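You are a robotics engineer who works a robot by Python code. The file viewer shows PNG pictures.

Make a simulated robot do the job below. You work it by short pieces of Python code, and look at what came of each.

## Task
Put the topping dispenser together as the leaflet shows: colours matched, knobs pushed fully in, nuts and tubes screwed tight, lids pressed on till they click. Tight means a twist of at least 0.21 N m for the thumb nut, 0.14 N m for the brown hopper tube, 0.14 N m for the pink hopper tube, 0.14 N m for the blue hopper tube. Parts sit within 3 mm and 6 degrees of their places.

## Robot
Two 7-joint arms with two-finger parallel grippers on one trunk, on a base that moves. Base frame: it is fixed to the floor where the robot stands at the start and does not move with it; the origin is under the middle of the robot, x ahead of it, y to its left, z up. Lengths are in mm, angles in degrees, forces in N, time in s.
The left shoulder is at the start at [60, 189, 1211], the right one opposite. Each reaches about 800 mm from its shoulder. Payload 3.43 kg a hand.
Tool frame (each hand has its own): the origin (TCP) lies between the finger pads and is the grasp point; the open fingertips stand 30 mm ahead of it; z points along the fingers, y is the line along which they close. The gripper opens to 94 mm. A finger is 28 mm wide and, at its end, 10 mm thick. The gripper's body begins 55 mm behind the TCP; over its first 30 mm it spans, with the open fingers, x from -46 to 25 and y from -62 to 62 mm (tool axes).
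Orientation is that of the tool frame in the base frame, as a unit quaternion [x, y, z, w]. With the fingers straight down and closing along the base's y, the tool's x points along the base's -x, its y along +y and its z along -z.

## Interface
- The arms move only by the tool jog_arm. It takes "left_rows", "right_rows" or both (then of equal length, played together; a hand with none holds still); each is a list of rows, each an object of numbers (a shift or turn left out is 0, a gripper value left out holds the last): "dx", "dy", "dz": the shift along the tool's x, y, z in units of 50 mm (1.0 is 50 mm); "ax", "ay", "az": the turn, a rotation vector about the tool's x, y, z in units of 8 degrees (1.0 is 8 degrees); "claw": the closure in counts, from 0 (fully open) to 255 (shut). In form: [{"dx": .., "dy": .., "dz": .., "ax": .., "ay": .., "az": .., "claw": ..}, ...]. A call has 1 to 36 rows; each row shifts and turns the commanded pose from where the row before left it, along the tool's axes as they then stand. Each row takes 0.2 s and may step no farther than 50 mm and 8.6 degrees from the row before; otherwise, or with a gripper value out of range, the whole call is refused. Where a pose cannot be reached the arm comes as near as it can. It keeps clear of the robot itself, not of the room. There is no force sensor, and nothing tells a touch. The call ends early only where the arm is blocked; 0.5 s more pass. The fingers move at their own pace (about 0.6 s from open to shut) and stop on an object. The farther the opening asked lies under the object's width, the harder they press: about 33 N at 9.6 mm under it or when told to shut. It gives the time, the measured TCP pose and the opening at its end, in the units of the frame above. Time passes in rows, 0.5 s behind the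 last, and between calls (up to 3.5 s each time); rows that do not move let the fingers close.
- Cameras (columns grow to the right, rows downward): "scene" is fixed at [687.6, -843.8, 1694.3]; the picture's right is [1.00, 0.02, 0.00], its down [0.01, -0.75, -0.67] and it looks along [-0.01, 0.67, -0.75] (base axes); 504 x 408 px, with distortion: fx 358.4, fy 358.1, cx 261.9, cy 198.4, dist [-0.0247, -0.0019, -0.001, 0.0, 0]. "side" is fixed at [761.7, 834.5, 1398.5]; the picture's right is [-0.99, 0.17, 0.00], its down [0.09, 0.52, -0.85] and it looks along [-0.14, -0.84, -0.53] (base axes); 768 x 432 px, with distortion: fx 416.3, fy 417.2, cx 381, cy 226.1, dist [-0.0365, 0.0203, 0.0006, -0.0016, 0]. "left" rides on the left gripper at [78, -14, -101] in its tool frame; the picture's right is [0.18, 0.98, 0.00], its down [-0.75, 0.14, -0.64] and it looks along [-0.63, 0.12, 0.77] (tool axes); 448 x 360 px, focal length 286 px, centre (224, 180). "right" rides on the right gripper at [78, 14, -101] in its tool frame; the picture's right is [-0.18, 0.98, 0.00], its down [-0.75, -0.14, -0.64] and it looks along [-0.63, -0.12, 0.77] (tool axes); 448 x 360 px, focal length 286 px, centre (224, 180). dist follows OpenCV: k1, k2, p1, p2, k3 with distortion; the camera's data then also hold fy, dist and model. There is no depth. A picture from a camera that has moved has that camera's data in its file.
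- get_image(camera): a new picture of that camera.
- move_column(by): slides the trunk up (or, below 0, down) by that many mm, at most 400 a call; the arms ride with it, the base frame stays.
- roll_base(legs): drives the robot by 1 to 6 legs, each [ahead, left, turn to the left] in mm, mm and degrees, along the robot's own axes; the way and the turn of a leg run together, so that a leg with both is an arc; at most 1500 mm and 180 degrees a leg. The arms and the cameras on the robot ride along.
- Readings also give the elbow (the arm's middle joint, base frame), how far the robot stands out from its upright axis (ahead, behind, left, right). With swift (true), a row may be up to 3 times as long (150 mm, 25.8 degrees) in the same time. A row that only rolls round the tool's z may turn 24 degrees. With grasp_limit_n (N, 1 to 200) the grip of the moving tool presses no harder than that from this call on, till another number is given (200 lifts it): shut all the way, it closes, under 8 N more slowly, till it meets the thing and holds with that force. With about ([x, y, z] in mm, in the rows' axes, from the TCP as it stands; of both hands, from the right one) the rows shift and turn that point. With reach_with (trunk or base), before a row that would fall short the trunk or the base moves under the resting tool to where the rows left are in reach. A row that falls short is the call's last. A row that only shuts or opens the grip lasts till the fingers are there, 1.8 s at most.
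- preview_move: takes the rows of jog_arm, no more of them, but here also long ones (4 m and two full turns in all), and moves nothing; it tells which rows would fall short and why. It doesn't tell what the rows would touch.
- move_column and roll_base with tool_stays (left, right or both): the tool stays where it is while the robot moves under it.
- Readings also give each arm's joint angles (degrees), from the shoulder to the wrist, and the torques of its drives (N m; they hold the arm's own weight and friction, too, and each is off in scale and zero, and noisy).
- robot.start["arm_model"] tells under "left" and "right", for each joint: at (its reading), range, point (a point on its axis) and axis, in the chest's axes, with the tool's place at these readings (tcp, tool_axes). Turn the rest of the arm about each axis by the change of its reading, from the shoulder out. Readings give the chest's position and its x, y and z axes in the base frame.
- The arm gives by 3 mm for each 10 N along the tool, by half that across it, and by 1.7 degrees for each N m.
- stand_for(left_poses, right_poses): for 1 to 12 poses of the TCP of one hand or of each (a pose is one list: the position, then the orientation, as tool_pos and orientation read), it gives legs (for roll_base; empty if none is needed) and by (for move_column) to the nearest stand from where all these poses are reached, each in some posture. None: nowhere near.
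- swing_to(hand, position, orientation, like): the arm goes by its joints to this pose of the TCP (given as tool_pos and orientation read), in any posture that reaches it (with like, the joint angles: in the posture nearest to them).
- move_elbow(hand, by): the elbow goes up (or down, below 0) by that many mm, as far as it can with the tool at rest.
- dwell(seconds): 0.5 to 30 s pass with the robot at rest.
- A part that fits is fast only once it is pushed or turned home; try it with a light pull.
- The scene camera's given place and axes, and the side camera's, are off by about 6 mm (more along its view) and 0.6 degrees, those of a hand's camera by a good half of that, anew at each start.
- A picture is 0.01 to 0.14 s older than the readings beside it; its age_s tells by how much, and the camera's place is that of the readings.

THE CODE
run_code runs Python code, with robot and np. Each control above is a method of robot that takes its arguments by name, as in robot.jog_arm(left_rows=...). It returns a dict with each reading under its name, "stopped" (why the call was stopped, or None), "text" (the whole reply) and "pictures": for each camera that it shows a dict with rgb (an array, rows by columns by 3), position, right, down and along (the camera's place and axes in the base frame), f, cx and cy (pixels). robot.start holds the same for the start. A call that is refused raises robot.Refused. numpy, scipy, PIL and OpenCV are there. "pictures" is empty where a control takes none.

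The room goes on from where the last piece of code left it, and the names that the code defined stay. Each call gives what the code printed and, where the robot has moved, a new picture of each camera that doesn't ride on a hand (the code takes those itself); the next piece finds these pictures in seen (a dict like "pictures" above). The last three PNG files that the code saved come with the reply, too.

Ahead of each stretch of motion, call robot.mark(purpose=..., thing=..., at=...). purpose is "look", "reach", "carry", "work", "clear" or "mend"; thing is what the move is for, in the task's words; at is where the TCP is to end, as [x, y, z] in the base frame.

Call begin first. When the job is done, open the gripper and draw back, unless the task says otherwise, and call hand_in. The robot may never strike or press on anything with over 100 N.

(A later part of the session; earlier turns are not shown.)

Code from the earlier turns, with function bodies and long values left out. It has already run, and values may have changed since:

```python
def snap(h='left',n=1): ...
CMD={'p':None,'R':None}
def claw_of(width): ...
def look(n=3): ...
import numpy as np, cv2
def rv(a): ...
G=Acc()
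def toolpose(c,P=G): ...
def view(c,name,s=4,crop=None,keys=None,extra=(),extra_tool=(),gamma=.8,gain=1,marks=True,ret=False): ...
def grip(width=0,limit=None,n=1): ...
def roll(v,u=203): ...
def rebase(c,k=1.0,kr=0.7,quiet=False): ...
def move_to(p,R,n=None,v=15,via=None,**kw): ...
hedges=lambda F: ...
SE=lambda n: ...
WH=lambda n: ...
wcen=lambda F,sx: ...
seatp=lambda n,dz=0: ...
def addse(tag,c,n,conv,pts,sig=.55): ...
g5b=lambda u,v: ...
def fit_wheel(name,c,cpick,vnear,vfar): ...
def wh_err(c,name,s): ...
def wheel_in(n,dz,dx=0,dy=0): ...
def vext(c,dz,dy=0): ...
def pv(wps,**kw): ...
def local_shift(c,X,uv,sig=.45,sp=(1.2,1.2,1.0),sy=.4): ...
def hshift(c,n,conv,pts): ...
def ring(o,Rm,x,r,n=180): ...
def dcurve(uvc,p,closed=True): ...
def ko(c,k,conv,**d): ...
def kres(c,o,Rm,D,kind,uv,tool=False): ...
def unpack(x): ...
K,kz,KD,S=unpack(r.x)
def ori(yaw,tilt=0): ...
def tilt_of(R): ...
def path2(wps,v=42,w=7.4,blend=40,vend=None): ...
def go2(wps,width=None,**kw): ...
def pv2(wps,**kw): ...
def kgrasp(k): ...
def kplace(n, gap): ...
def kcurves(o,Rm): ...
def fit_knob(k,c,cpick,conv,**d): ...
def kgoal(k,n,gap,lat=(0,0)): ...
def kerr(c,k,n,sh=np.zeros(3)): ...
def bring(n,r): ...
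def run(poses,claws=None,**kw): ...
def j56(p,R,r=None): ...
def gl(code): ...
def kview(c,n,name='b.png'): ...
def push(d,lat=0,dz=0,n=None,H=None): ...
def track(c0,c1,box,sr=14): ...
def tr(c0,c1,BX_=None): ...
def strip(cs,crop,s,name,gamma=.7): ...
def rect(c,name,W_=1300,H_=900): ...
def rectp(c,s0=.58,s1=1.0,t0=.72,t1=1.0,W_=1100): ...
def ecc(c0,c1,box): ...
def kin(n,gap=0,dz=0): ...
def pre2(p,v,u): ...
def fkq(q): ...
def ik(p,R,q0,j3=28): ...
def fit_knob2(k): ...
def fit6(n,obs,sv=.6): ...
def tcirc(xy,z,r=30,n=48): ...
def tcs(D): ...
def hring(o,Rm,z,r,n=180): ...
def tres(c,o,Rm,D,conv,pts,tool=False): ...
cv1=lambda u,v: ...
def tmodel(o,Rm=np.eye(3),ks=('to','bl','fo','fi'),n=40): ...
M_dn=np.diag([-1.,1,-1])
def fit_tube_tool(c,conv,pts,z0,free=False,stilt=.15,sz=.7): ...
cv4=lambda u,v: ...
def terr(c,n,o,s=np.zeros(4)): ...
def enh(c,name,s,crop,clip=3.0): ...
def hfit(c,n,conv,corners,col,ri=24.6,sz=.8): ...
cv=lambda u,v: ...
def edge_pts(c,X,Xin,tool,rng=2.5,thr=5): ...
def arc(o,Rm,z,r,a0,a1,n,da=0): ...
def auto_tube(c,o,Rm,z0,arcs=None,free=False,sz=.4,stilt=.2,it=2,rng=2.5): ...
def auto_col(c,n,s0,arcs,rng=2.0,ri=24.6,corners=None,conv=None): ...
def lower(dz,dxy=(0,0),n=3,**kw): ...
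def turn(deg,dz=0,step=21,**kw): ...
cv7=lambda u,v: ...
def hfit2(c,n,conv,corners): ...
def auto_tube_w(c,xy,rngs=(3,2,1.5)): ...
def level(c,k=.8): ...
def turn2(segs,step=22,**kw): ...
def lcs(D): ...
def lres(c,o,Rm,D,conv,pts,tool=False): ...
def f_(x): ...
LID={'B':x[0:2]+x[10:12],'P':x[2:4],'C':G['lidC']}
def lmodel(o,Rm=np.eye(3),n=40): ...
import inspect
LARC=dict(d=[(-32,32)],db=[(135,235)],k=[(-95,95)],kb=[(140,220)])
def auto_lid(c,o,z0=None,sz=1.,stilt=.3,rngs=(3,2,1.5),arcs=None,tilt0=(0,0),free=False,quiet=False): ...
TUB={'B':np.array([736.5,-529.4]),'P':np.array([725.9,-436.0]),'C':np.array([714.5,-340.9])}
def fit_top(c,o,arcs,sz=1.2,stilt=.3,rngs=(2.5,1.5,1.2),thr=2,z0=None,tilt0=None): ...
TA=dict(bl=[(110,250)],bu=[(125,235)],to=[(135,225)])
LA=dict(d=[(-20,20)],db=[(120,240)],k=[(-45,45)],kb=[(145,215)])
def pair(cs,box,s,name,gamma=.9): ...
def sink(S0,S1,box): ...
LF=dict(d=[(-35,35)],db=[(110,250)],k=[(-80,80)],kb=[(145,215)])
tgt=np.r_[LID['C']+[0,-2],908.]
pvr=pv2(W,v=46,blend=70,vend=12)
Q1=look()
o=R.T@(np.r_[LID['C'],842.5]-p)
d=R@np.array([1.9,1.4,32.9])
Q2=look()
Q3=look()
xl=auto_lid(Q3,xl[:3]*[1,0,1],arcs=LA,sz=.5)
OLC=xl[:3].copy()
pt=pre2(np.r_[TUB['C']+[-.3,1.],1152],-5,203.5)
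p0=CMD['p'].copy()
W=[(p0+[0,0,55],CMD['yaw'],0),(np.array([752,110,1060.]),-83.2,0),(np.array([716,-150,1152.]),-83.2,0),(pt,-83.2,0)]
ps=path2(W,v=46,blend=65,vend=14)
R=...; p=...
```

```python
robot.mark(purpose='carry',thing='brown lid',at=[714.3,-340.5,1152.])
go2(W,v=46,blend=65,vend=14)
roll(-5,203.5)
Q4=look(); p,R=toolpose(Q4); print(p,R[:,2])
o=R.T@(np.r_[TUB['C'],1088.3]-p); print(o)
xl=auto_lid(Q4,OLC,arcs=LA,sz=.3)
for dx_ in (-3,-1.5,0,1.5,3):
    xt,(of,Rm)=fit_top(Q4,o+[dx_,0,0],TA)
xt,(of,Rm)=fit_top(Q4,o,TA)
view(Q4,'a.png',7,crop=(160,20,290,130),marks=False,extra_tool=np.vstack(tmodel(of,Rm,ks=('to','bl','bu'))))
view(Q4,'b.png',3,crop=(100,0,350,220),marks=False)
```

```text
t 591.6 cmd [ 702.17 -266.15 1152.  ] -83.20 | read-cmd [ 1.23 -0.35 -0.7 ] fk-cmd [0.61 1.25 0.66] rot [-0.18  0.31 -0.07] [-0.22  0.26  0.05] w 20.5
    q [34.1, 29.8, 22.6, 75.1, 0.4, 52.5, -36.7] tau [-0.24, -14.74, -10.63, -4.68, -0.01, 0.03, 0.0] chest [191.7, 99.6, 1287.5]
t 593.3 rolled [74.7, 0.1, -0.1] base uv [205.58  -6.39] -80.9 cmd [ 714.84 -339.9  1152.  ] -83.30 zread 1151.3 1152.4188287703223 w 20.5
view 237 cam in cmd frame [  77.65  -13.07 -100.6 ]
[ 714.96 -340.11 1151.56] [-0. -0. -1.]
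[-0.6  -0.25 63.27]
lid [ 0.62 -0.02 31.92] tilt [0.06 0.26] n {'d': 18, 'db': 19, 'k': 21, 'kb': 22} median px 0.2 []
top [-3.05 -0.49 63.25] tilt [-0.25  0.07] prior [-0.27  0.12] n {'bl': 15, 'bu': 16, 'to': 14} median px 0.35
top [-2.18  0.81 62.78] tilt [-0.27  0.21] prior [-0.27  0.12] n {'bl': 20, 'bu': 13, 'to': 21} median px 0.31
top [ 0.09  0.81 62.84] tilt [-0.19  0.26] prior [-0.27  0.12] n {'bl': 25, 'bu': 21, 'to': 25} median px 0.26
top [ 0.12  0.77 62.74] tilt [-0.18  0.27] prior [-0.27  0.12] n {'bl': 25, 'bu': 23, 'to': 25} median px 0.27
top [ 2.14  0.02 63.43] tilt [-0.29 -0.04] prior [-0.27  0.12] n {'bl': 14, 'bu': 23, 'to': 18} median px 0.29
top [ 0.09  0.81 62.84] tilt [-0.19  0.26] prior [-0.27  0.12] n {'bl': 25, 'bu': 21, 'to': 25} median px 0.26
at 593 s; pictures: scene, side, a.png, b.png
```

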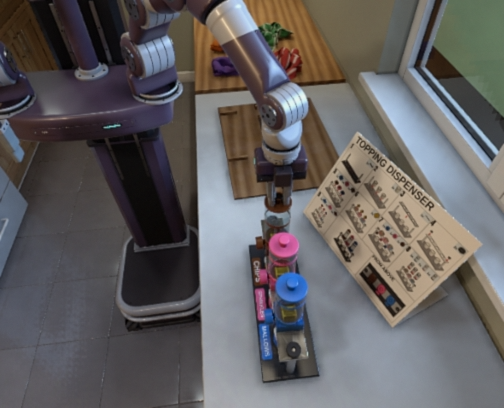

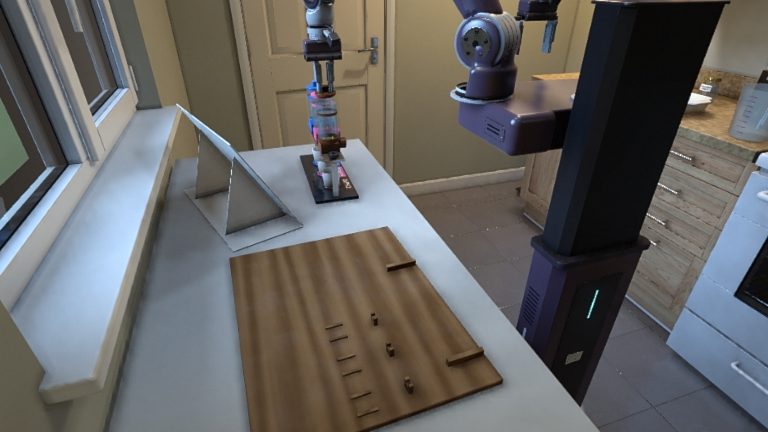

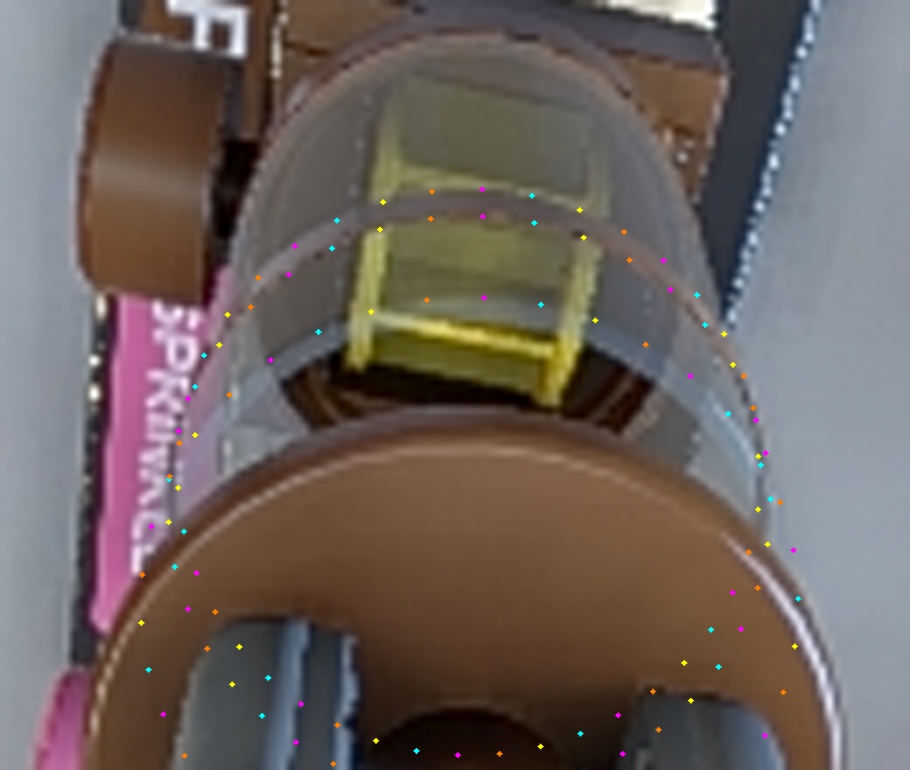

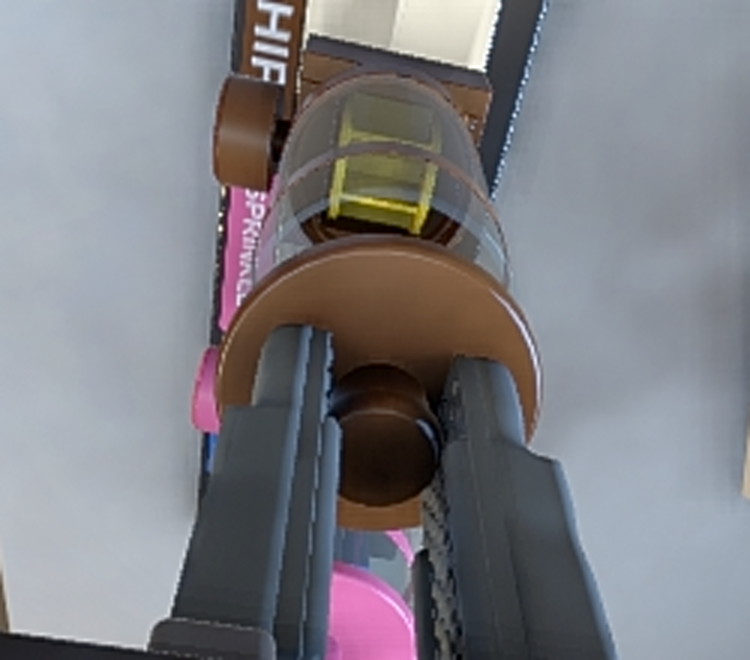

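```python
OLC=xl[:3].copy()
d=R@np.array([-.8,.7,16.8])
robot.mark(purpose='carry',thing='brown lid',at=[float(CMD['p'][0]+d[0]),float(CMD['p'][1]+d[1]),1124.])
move_to(CMD['p']+d,level(Q4,.5)@CMD['R'],n=4)
Q5=look(); print(toolpose(Q5)[0])
TB=dict(bl=[(120,240)],bu=[(135,225)])
for dx_ in (-2.5,-1,0.5,2,3.5):
    xt,(of,Rm)=fit_top(Q5,np.array([dx_,.1,46.1]),TB,sz=.7)
xt,(of,Rm)=fit_top(Q5,np.array([.5,.1,46.1]),TB,sz=.7)
view(Q5,'a.png',7,crop=(160,40,290,140),marks=False,extra_tool=np.vstack(tmodel(of,Rm,ks=('to','bl','bu'))))
```

```text
t 594.5 cmd [ 715.55 -340.65 1135.2 ] -83.30 | read-cmd [-0.65 -1.45 -1.2 ] fk-cmd [-1.47  0.07 -0.99] rot [-0.26  0.44 -0.05] [-0.2   0.46  0.07] w 20.5
    q [34.1, 31.4, 23.5, 74.8, 0.4, 50.4, -36.7] tau [-0.48, -15.39, -10.46, -4.25, 0.0, -0.11, 0.0] chest [203.0, 25.4, 1286.9]
view 238 cam in cmd frame [ 76.45 -12.4  -99.55]
[ 715.34 -341.92 1133.87]
top [-2.17  1.18 46.06] tilt [-0.26  0.12] prior [-0.29  0.11] n {'bl': 22, 'bu': 12} median px 0.22
top [ 0.24 -0.48 46.03] tilt [-0.27  0.09] prior [-0.29  0.11] n {'bl': 23, 'bu': 26} median px 0.28
top [ 0.24 -0.48 46.03] tilt [-0.27  0.09] prior [-0.29  0.11] n {'bl': 22, 'bu': 26} median px 0.28
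top [ 2.35 -1.11 46.19] tilt [-0.28  0.09] prior [-0.29  0.11] n {'bl': 9, 'bu': 25} median px 0.22
top [ 2.77 -0.21 46.04] tilt [-0.31  0.13] prior [-0.29  0.11] n {'bl': 10, 'bu': 17} median px 0.29
top [ 0.24 -0.48 46.03] tilt [-0.27  0.09] prior [-0.29  0.11] n {'bl': 22, 'bu': 26} median px 0.28
at 594 s; pictures: scene, side, a.png
```

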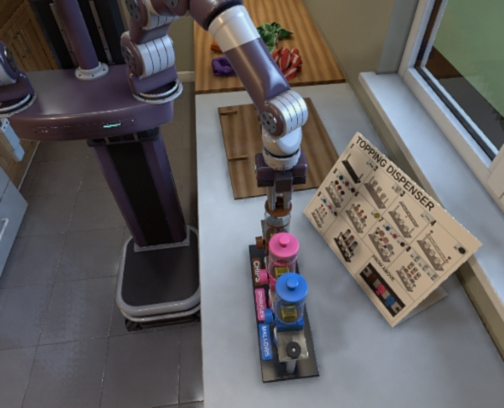

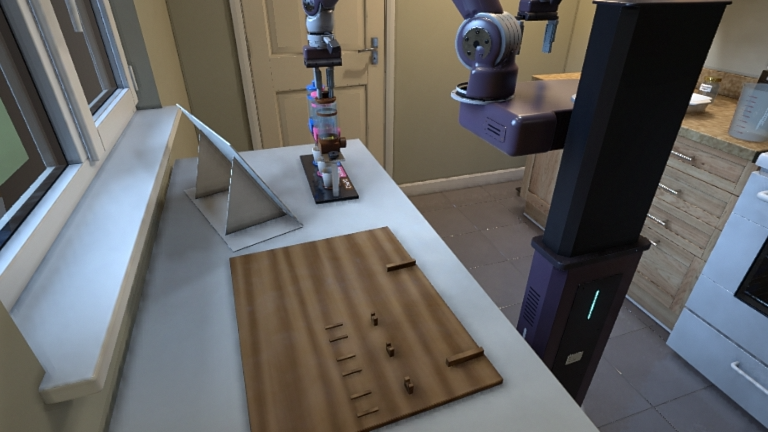

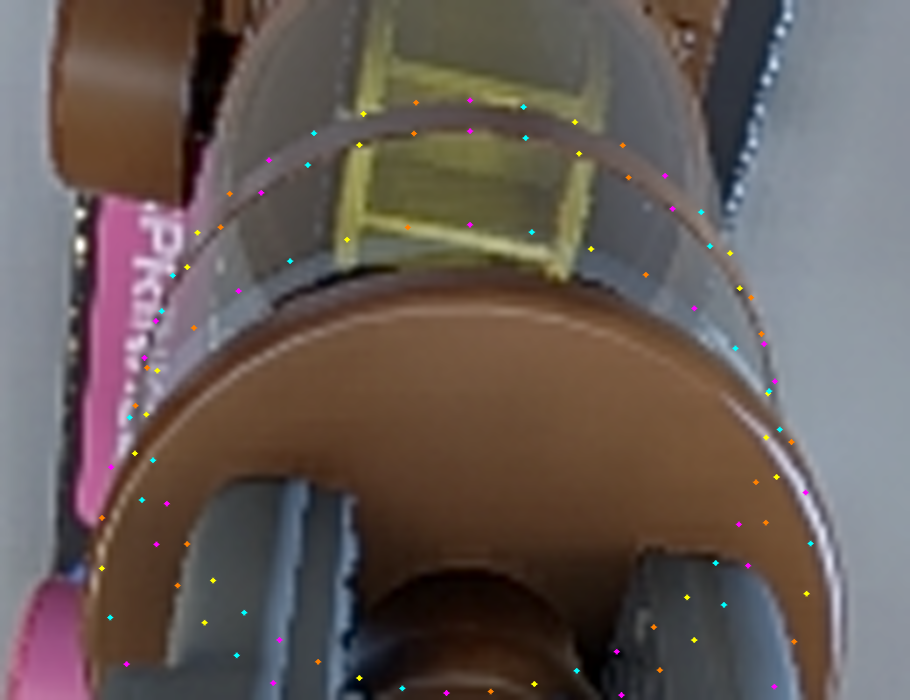

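```python
d=CMD['R']@np.array([-.35,-.35,0])
move_to(CMD['p']+[d[0],d[1],-6.],CMD['R'],n=4,via=[CMD['p']+[d[0],d[1],-1.0]])
Q6=look(); S6q=snap('side',6); C6q=snap('scene',6)
TC=dict(bl=[(125,235)],bu=[(140,220)])
xt,(of,Rm)=fit_top(Q6,np.array([.6,0,40.]),TC,sz=.5)
print('lid in hand',ecc(Q5,Q6,(205,168,245,186)))
view(Q6,'a.png',7,crop=(160,40,290,140),marks=False,extra_tool=np.vstack(tmodel(of,Rm,ks=('to','bl','bu'))))
```

```text
t 595.4 cmd [ 715.25 -341.04 1129.2 ] -83.30 | read-cmd [-0.55 -1.66 -0.5 ] fk-cmd [-1.8   0.26 -0.12] rot [-0.09  0.45 -0.05] [-0.21  0.45 -0.03] w 20.5
    q [34.0, 31.8, 23.8, 74.8, 0.4, 49.7, -36.7] tau [-0.05, -15.45, -10.35, -4.33, 0.06, -0.11, -0.04] chest [203.0, 25.7, 1286.9]
view 239 cam in cmd frame [  78.01  -12.   -102.35]
top [ 0.05  0.25 39.97] tilt [-0.26  0.16] prior [-0.28  0.05] n {'bl': 23, 'bu': 24} median px 0.23
lid in hand (-0.16, 0.43, 0.911)
at 595 s; pictures: scene, side, a.png
```

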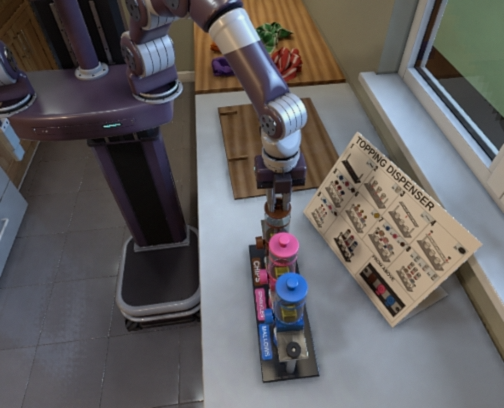

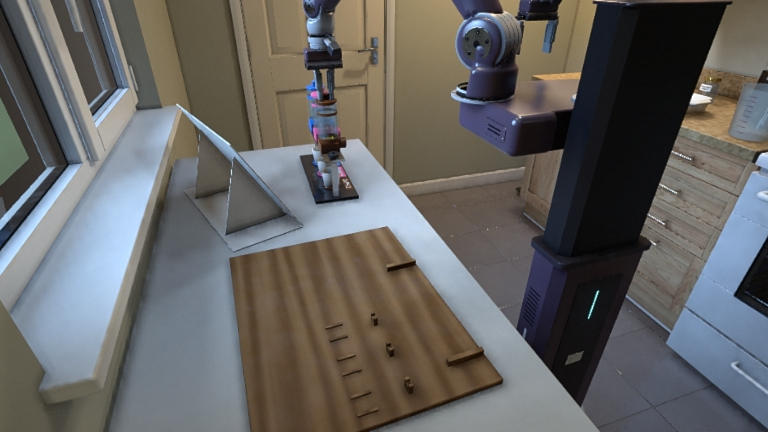

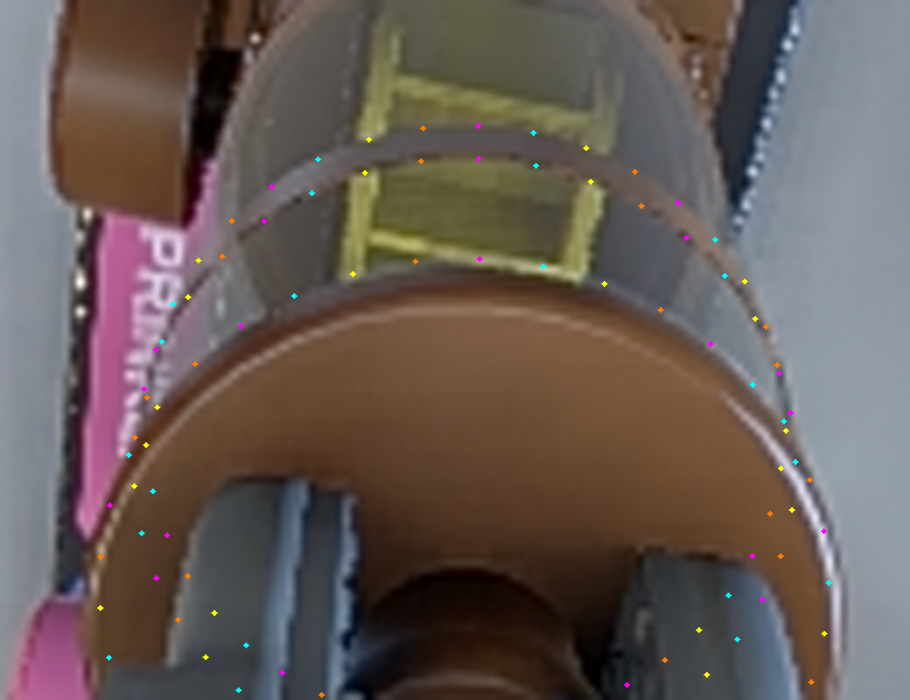

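```python
robot.mark(purpose='work',thing='brown lid',at=[714.3,-341.,1124.])
r=lower(18.0,(0.2,-.6),n=8)
Q7=look(); S7q=snap('side',6); C7q=snap('scene',6)
BH=(305,50,343,70)
e=ecc(S6q,S7q,BH); print('hand',e,'=> mm',e[1]/(417.2/1220*.95))
xt,(of,Rm)=fit_top(Q7,np.array([.6,0,35.5]),TC,sz=1.5)
xl=auto_lid(Q7,OLC,arcs=LA,sz=.3)
view(Q7,'a.png',7,crop=(160,40,290,140),marks=False,extra_tool=np.vstack(tmodel(of,Rm,ks=('to','bl','bu'))))
pair([S6q,S7q],(298,60,348,130),12,'b.png')
```

```text
t 597.2 cmd z 1111.2 dev [-1.68  0.77 13.64] tau [-0.57, -0.93, -0.7, 1.15, 0.38, -0.33, -0.09] w 20.5
view 242 cam in cmd frame [  80.3   -14.22 -113.95]
hand (0.32, 1.89, 0.962) => mm 5.817732250088309
top [ 0.85 -0.01 35.16] tilt [0.1  0.51] prior [0.11 0.48] n {'bl': 25, 'bu': 24} median px 0.21
lid [ 0.66  0.02 31.93] tilt [0.06 0.32] n {'d': 20, 'db': 19, 'k': 20, 'kb': 22} median px 0.23 []
at 597 s; pictures: scene, side, a.png, b.png
```

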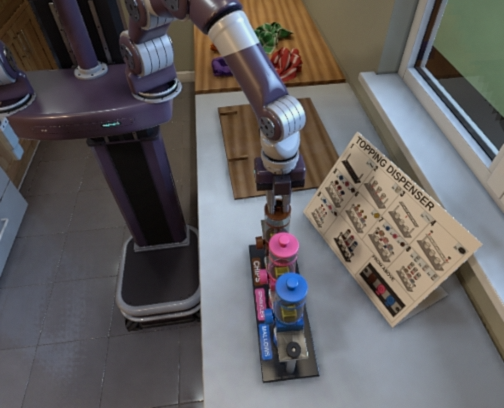

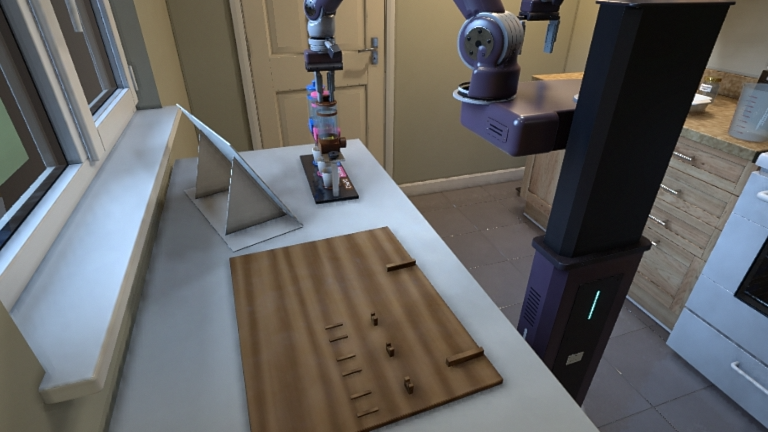

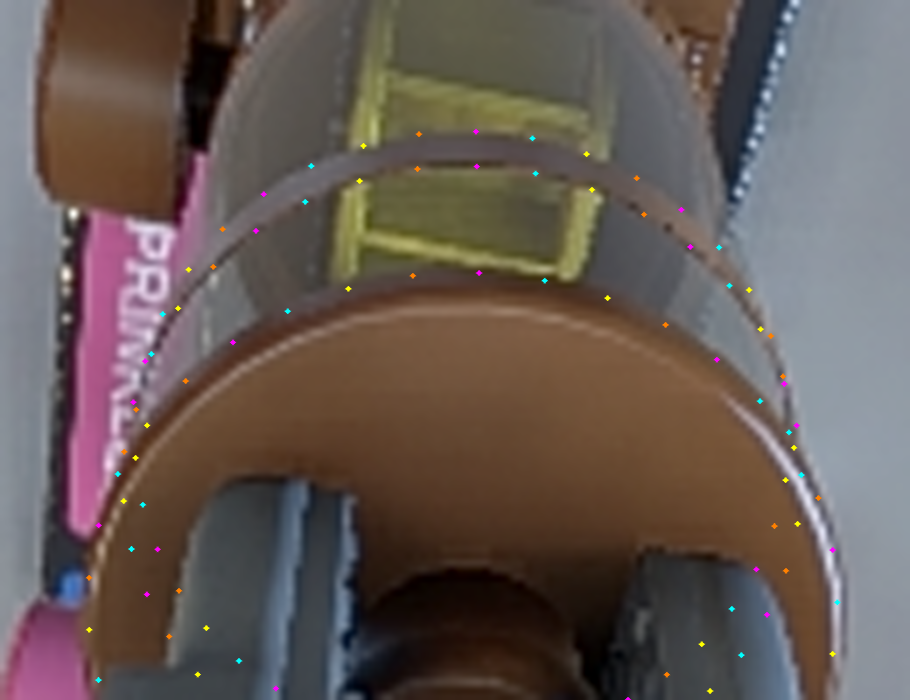

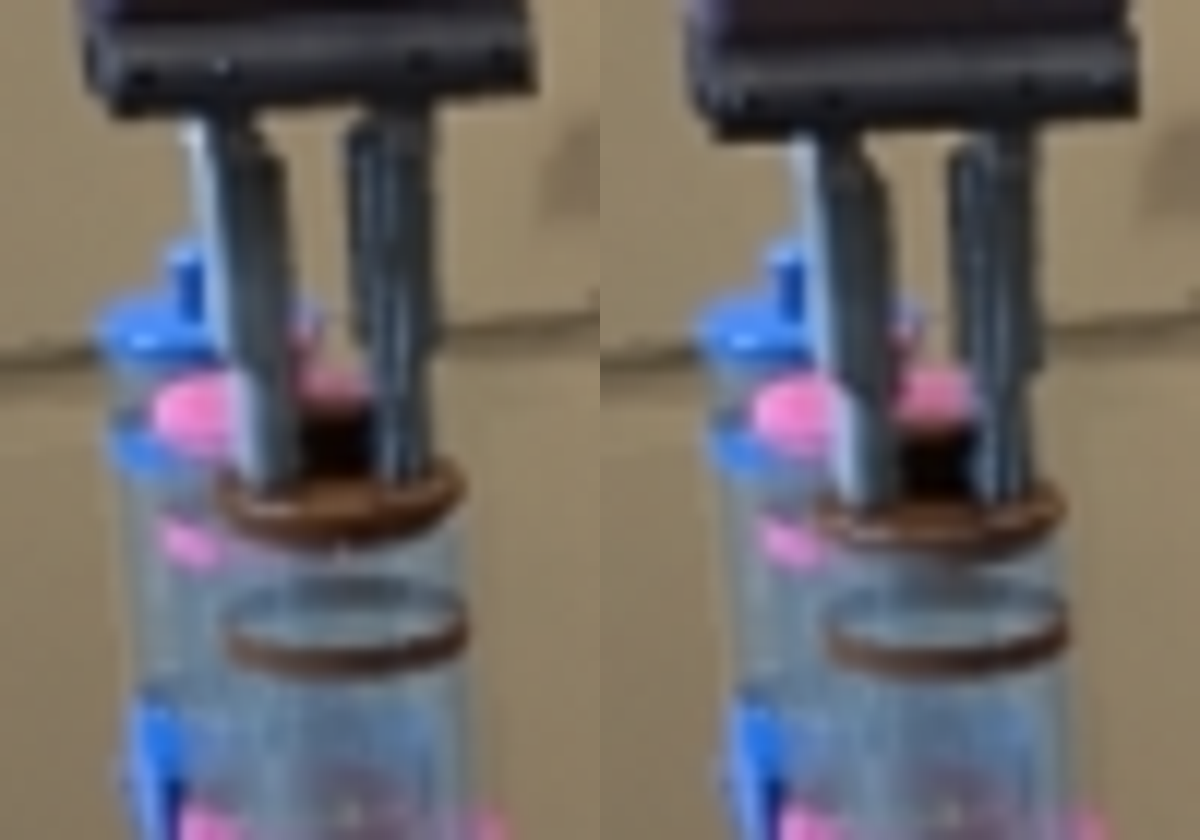

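```python
robot.mark(purpose='work',thing='brown lid',at=[714.3,-341.,1127.5])
r=lower(-16.3,(0,.3),n=4)
Q8=look(); S8q=snap('side',6); C8q=snap('scene',6)
print('hand',ecc(S7q,S8q,BH),'band side',ecc(S7q,S8q,(315,109,340,120)),'housing side',ecc(S7q,S8q,(316,136,349,152)))
xt,(of,Rm)=fit_top(Q8,np.array([.6,0,35.5]),TC,sz=1.5)
xl=auto_lid(Q8,OLC,arcs=LA,sz=.3)
view(Q8,'a.png',7,crop=(160,40,290,140),marks=False,extra_tool=np.vstack(tmodel(of,Rm,ks=('to','bl','bu'))))
pair([S7q,S8q],(298,70,358,170),9,'b.png')
```

```text
t 599.0 cmd z 1127.5 dev [-0.79  0.41 -1.27] tau [-0.13, -16.73, -11.08, -4.66, 0.06, 0.0, -0.03] w 20.5
view 245 cam in cmd frame [  78.08  -12.6  -100.95]
hand (-0.87, -0.94, 0.978) band side (-0.31, -0.69, 0.99) housing side (0.11, -0.59, 0.996)
top [ 0.89 -0.17 35.35] tilt [-0.32 -0.02] prior [-0.32 -0.04] n {'bl': 24, 'bu': 26} median px 0.2
lid [ 0.61  0.01 31.94] tilt [0.06 0.29] n {'d': 18, 'db': 19, 'k': 20, 'kb': 22} median px 0.21 []
at 599 s; pictures: scene, side, a.png, b.png
```

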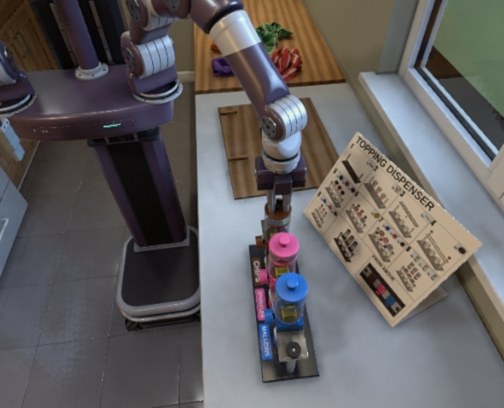

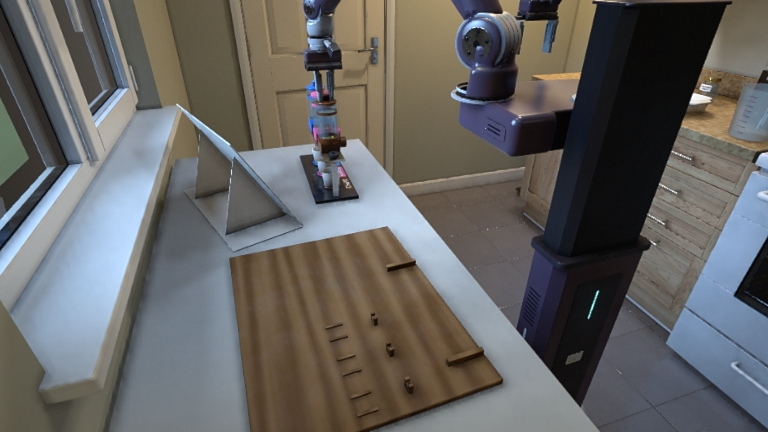

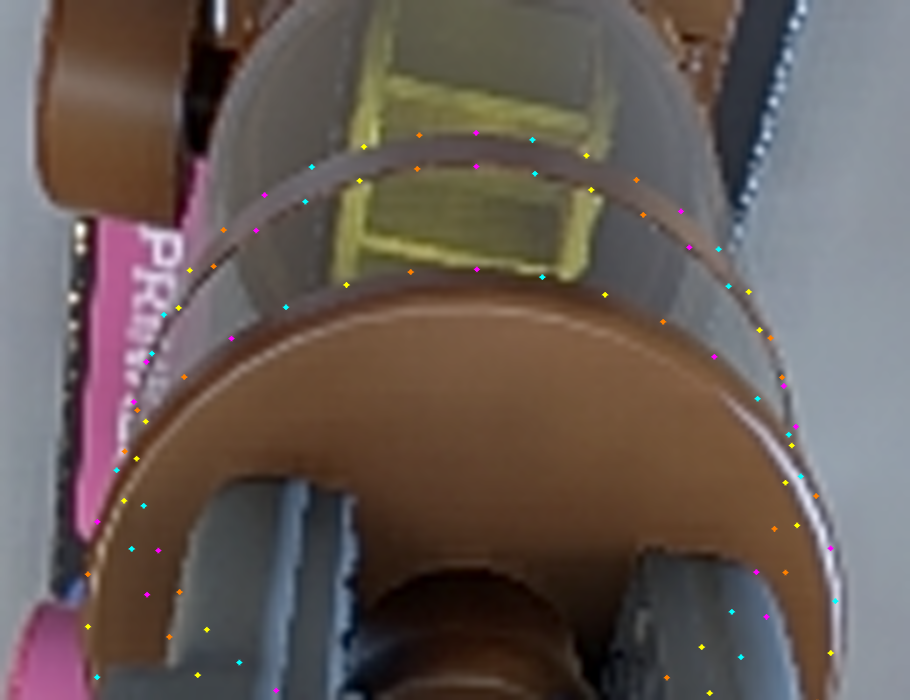

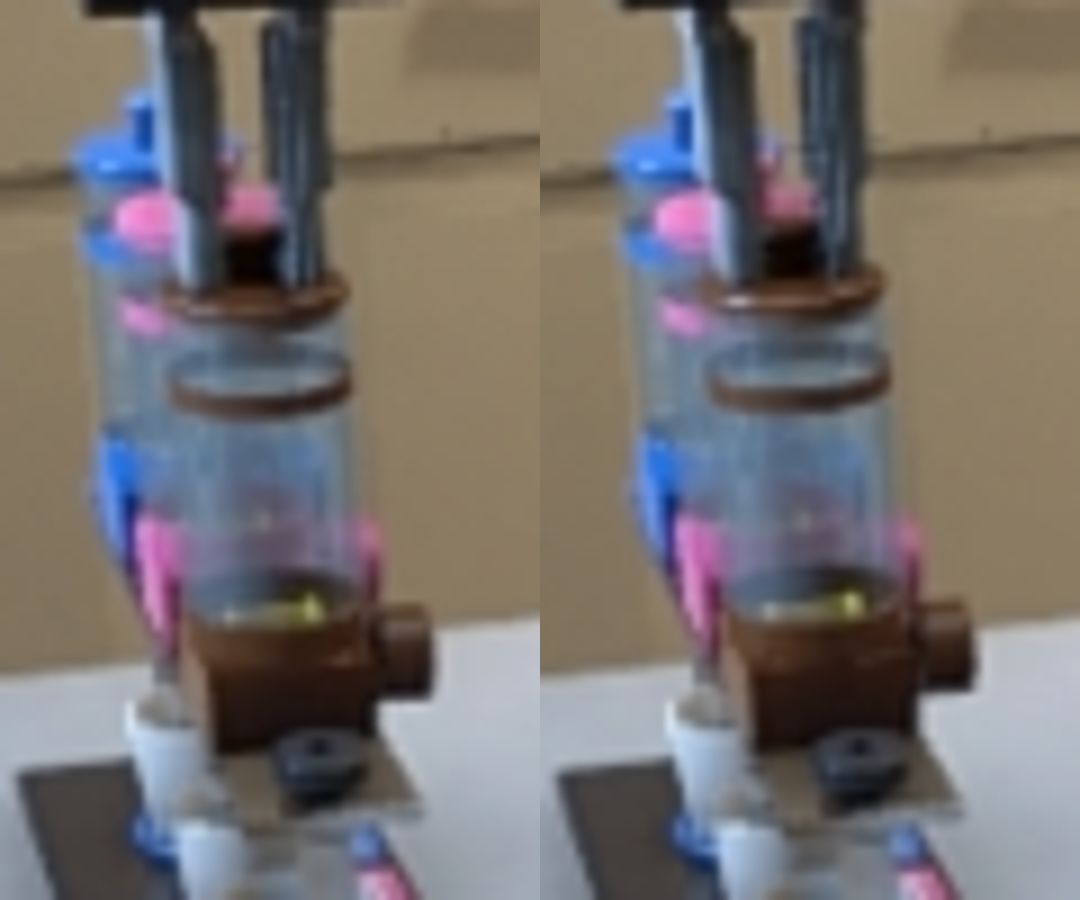

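```python
robot.mark(purpose='work',thing='brown lid',at=[714.3,-341.,1123.])
r=lower(5.0,(0,.3),n=3)
pe=np.array([672.,-345.,1178.])
robot.mark(purpose='clear',thing='brown lid',at=[float(v_) for v_ in pe])
p0=CMD['p'].copy(); R0c=CMD['R'].copy()
pts=[p0+[0,0,.6],p0+[0,0,1.2],p0+[0,0,2],p0+[0,0,10],p0+[0,0,25],p0+[-7,-.6,41],p0+[-22,-2,51],p0+[-36,-3.5,55],pe]
run([(q_,R0c) for q_ in pts],[claw_of(38),None,None,None,0,None,None,None,None])
Q9=look(5); S9q=snap('side',6); C9q=snap('scene',6)
view(Q9,'a.png',3,crop=(100,0,400,260),marks=False)
pair([S6q,S9q],(298,70,358,200),7,'b.png'); pair([C9q],(235,185,335,390),6,'c.png')
print('band side',ecc(S6q,S9q,(315,109,340,120)),'housing side',ecc(S6q,S9q,(316,136,349,152)))
```

```text
t 599.8 cmd z 1122.5 dev [-1.86 -1.15  2.52] tau [-0.43, -13.86, -9.29, -3.72, 0.27, -0.11, -0.11] w 20.5
t 602.4 cmd [ 672. -345. 1178.] -83.30 | read-cmd [-1.5 -1.8 -0.3] fk-cmd [-1.73 -0.44  0.85] rot [ 0.    0.21 -0.05] [-0.05  0.28 -0.03] w 93.9
    q [29.3, 23.0, 23.3, 80.7, 0.1, 53.1, -31.8] tau [0.32, -13.42, -10.34, -4.65, 0.14, 0.05, -0.08] chest [203.5, 25.6, 1288.0]
view 248 cam in cmd frame [  78.27  -13.74 -100.85]
band side (0.31, 0.04, 0.996) housing side (0.24, 0.0, 0.996)
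at 602 s; pictures: scene, side, a.png, b.png, c.png
```

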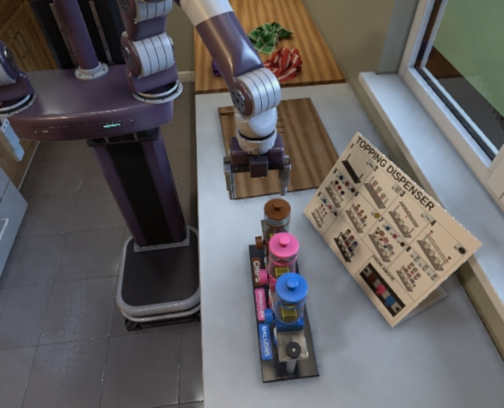

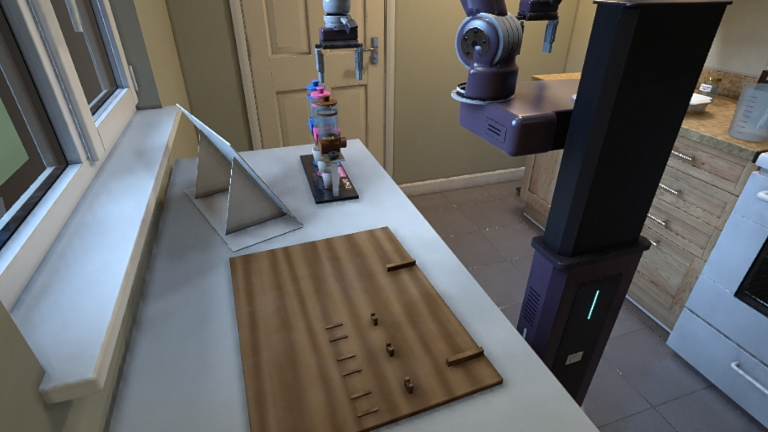

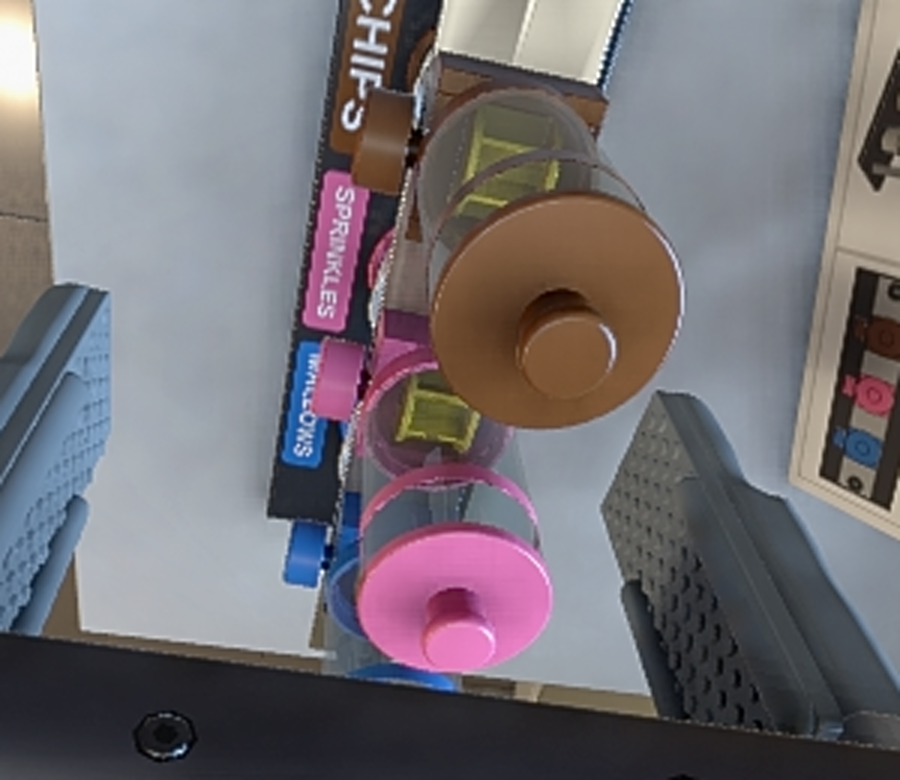

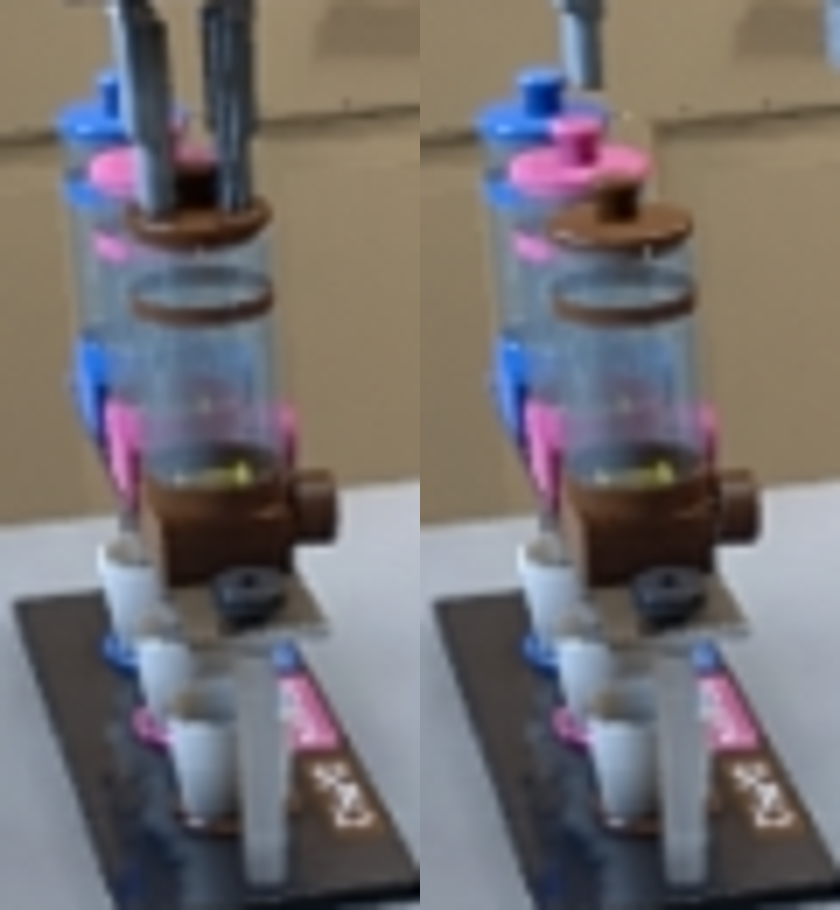

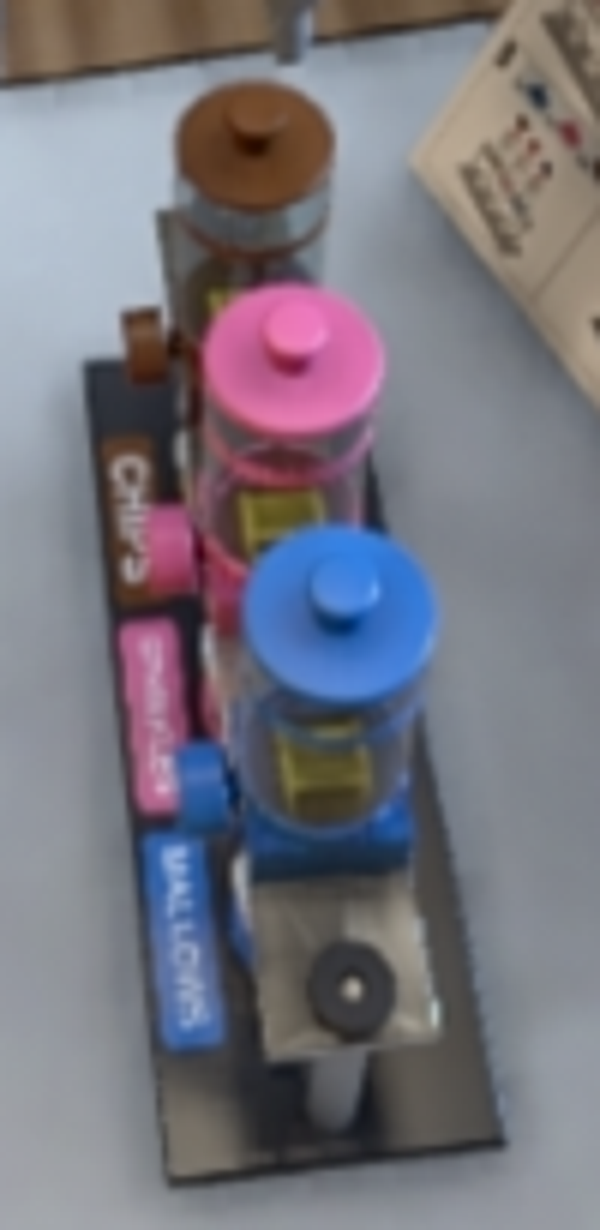

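```python
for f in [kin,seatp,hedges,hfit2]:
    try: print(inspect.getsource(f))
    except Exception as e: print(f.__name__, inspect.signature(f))
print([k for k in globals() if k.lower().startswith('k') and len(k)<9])
print(SE)
view(Q9,'a.png',14,crop=(208,12,268,82),marks=False,gamma=.55)
view(Q9,'b.png',14,crop=(195,98,255,153),marks=False,gamma=.65)
view(Q9,'c.png',14,crop=(185,158,235,208),marks=False,gamma=.6)
```

```text
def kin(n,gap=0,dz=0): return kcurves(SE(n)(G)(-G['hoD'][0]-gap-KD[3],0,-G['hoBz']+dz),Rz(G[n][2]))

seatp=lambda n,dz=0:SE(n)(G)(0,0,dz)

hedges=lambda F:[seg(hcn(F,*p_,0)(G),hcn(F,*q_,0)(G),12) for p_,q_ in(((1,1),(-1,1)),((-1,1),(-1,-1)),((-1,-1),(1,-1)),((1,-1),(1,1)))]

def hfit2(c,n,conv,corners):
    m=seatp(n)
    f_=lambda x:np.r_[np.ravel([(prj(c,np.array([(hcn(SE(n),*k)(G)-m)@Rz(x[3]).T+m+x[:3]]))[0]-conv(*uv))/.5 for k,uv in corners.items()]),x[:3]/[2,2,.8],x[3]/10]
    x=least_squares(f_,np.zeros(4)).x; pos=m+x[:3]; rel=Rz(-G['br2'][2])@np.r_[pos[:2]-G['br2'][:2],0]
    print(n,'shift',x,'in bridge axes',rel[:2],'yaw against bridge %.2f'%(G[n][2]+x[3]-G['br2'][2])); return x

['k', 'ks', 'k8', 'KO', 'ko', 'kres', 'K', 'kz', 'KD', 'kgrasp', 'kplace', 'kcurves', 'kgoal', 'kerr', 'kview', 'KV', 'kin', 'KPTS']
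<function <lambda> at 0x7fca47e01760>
at 602 s; pictures: a.png, b.png, c.png
```

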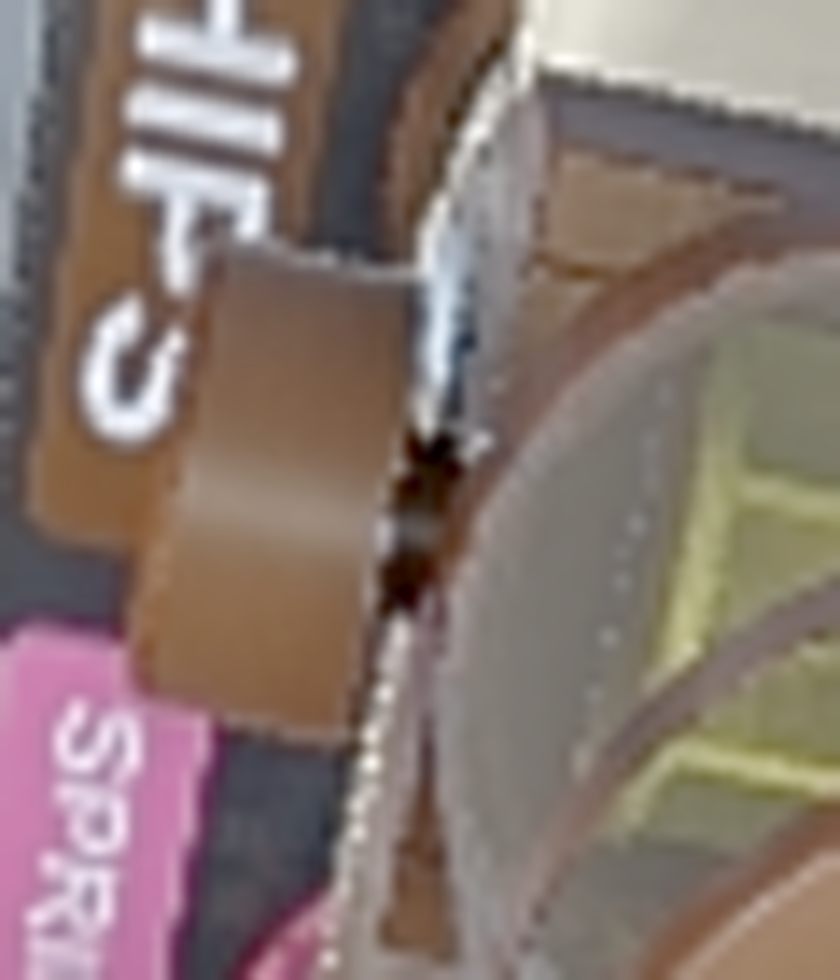

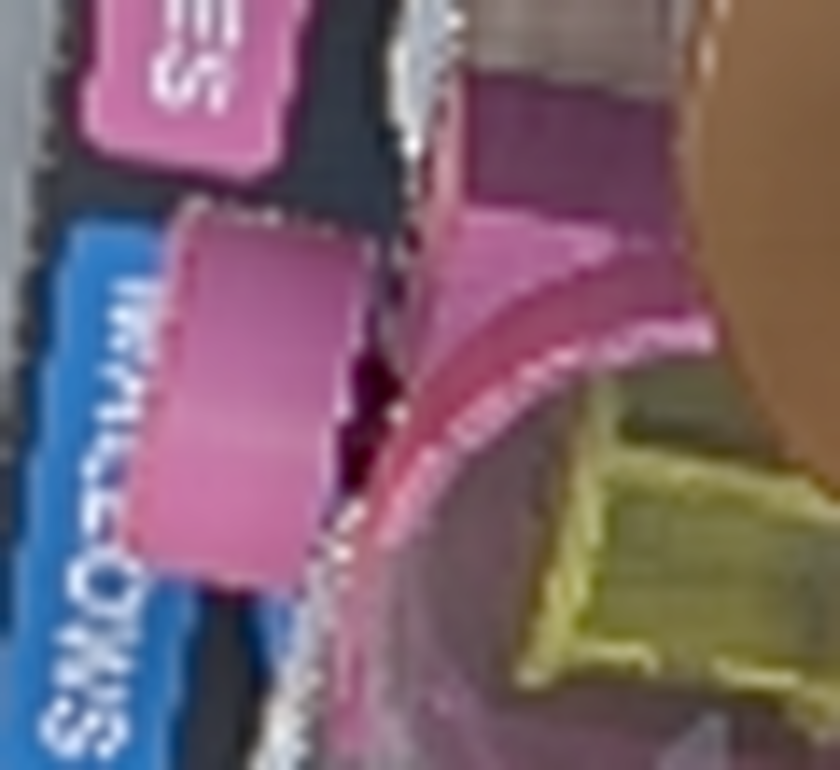

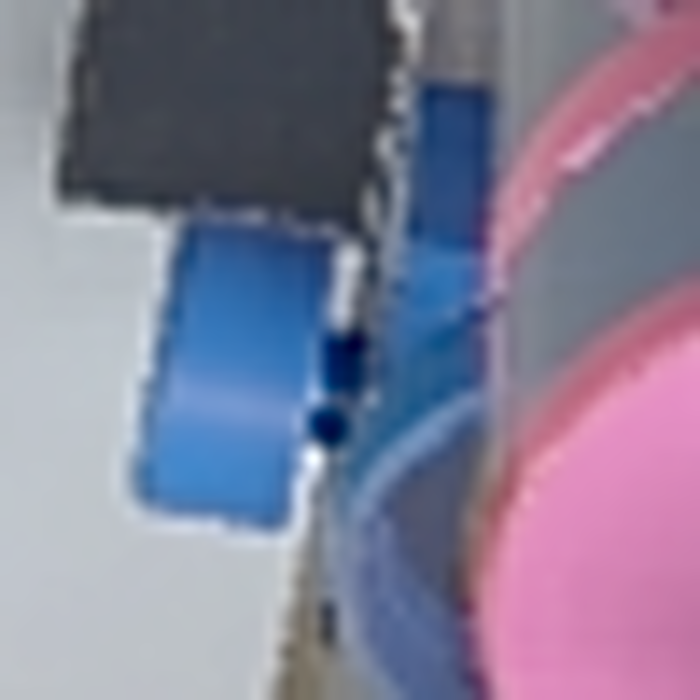

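```python
print(KD, G['hoD'], G['hoBz'])
def mk(n):
    k_=kin(n); k_=list(k_.values()) if isinstance(k_,dict) else k_
    return np.vstack([np.asarray(a)[::max(1,len(a)//24)] for a in k_]+hedges(SE(n)))
view(Q9,'a.png',11,crop=(208,10,312,90),marks=False,gamma=.6,extra=mk('sC'))
view(Q9,'b.png',14,crop=(195,98,275,163),marks=False,gamma=.7,extra=mk('sP'))
view(Q9,'c.png',16,crop=(185,158,235,208),marks=False,gamma=.7,extra=mk('sB'))
```

```text
[15.96 15.82  6.65  5.5  56.33  3.14] [27.83 27.94 27.48] 8.250810759603752
at 602 s; pictures: a.png, b.png, c.png
```

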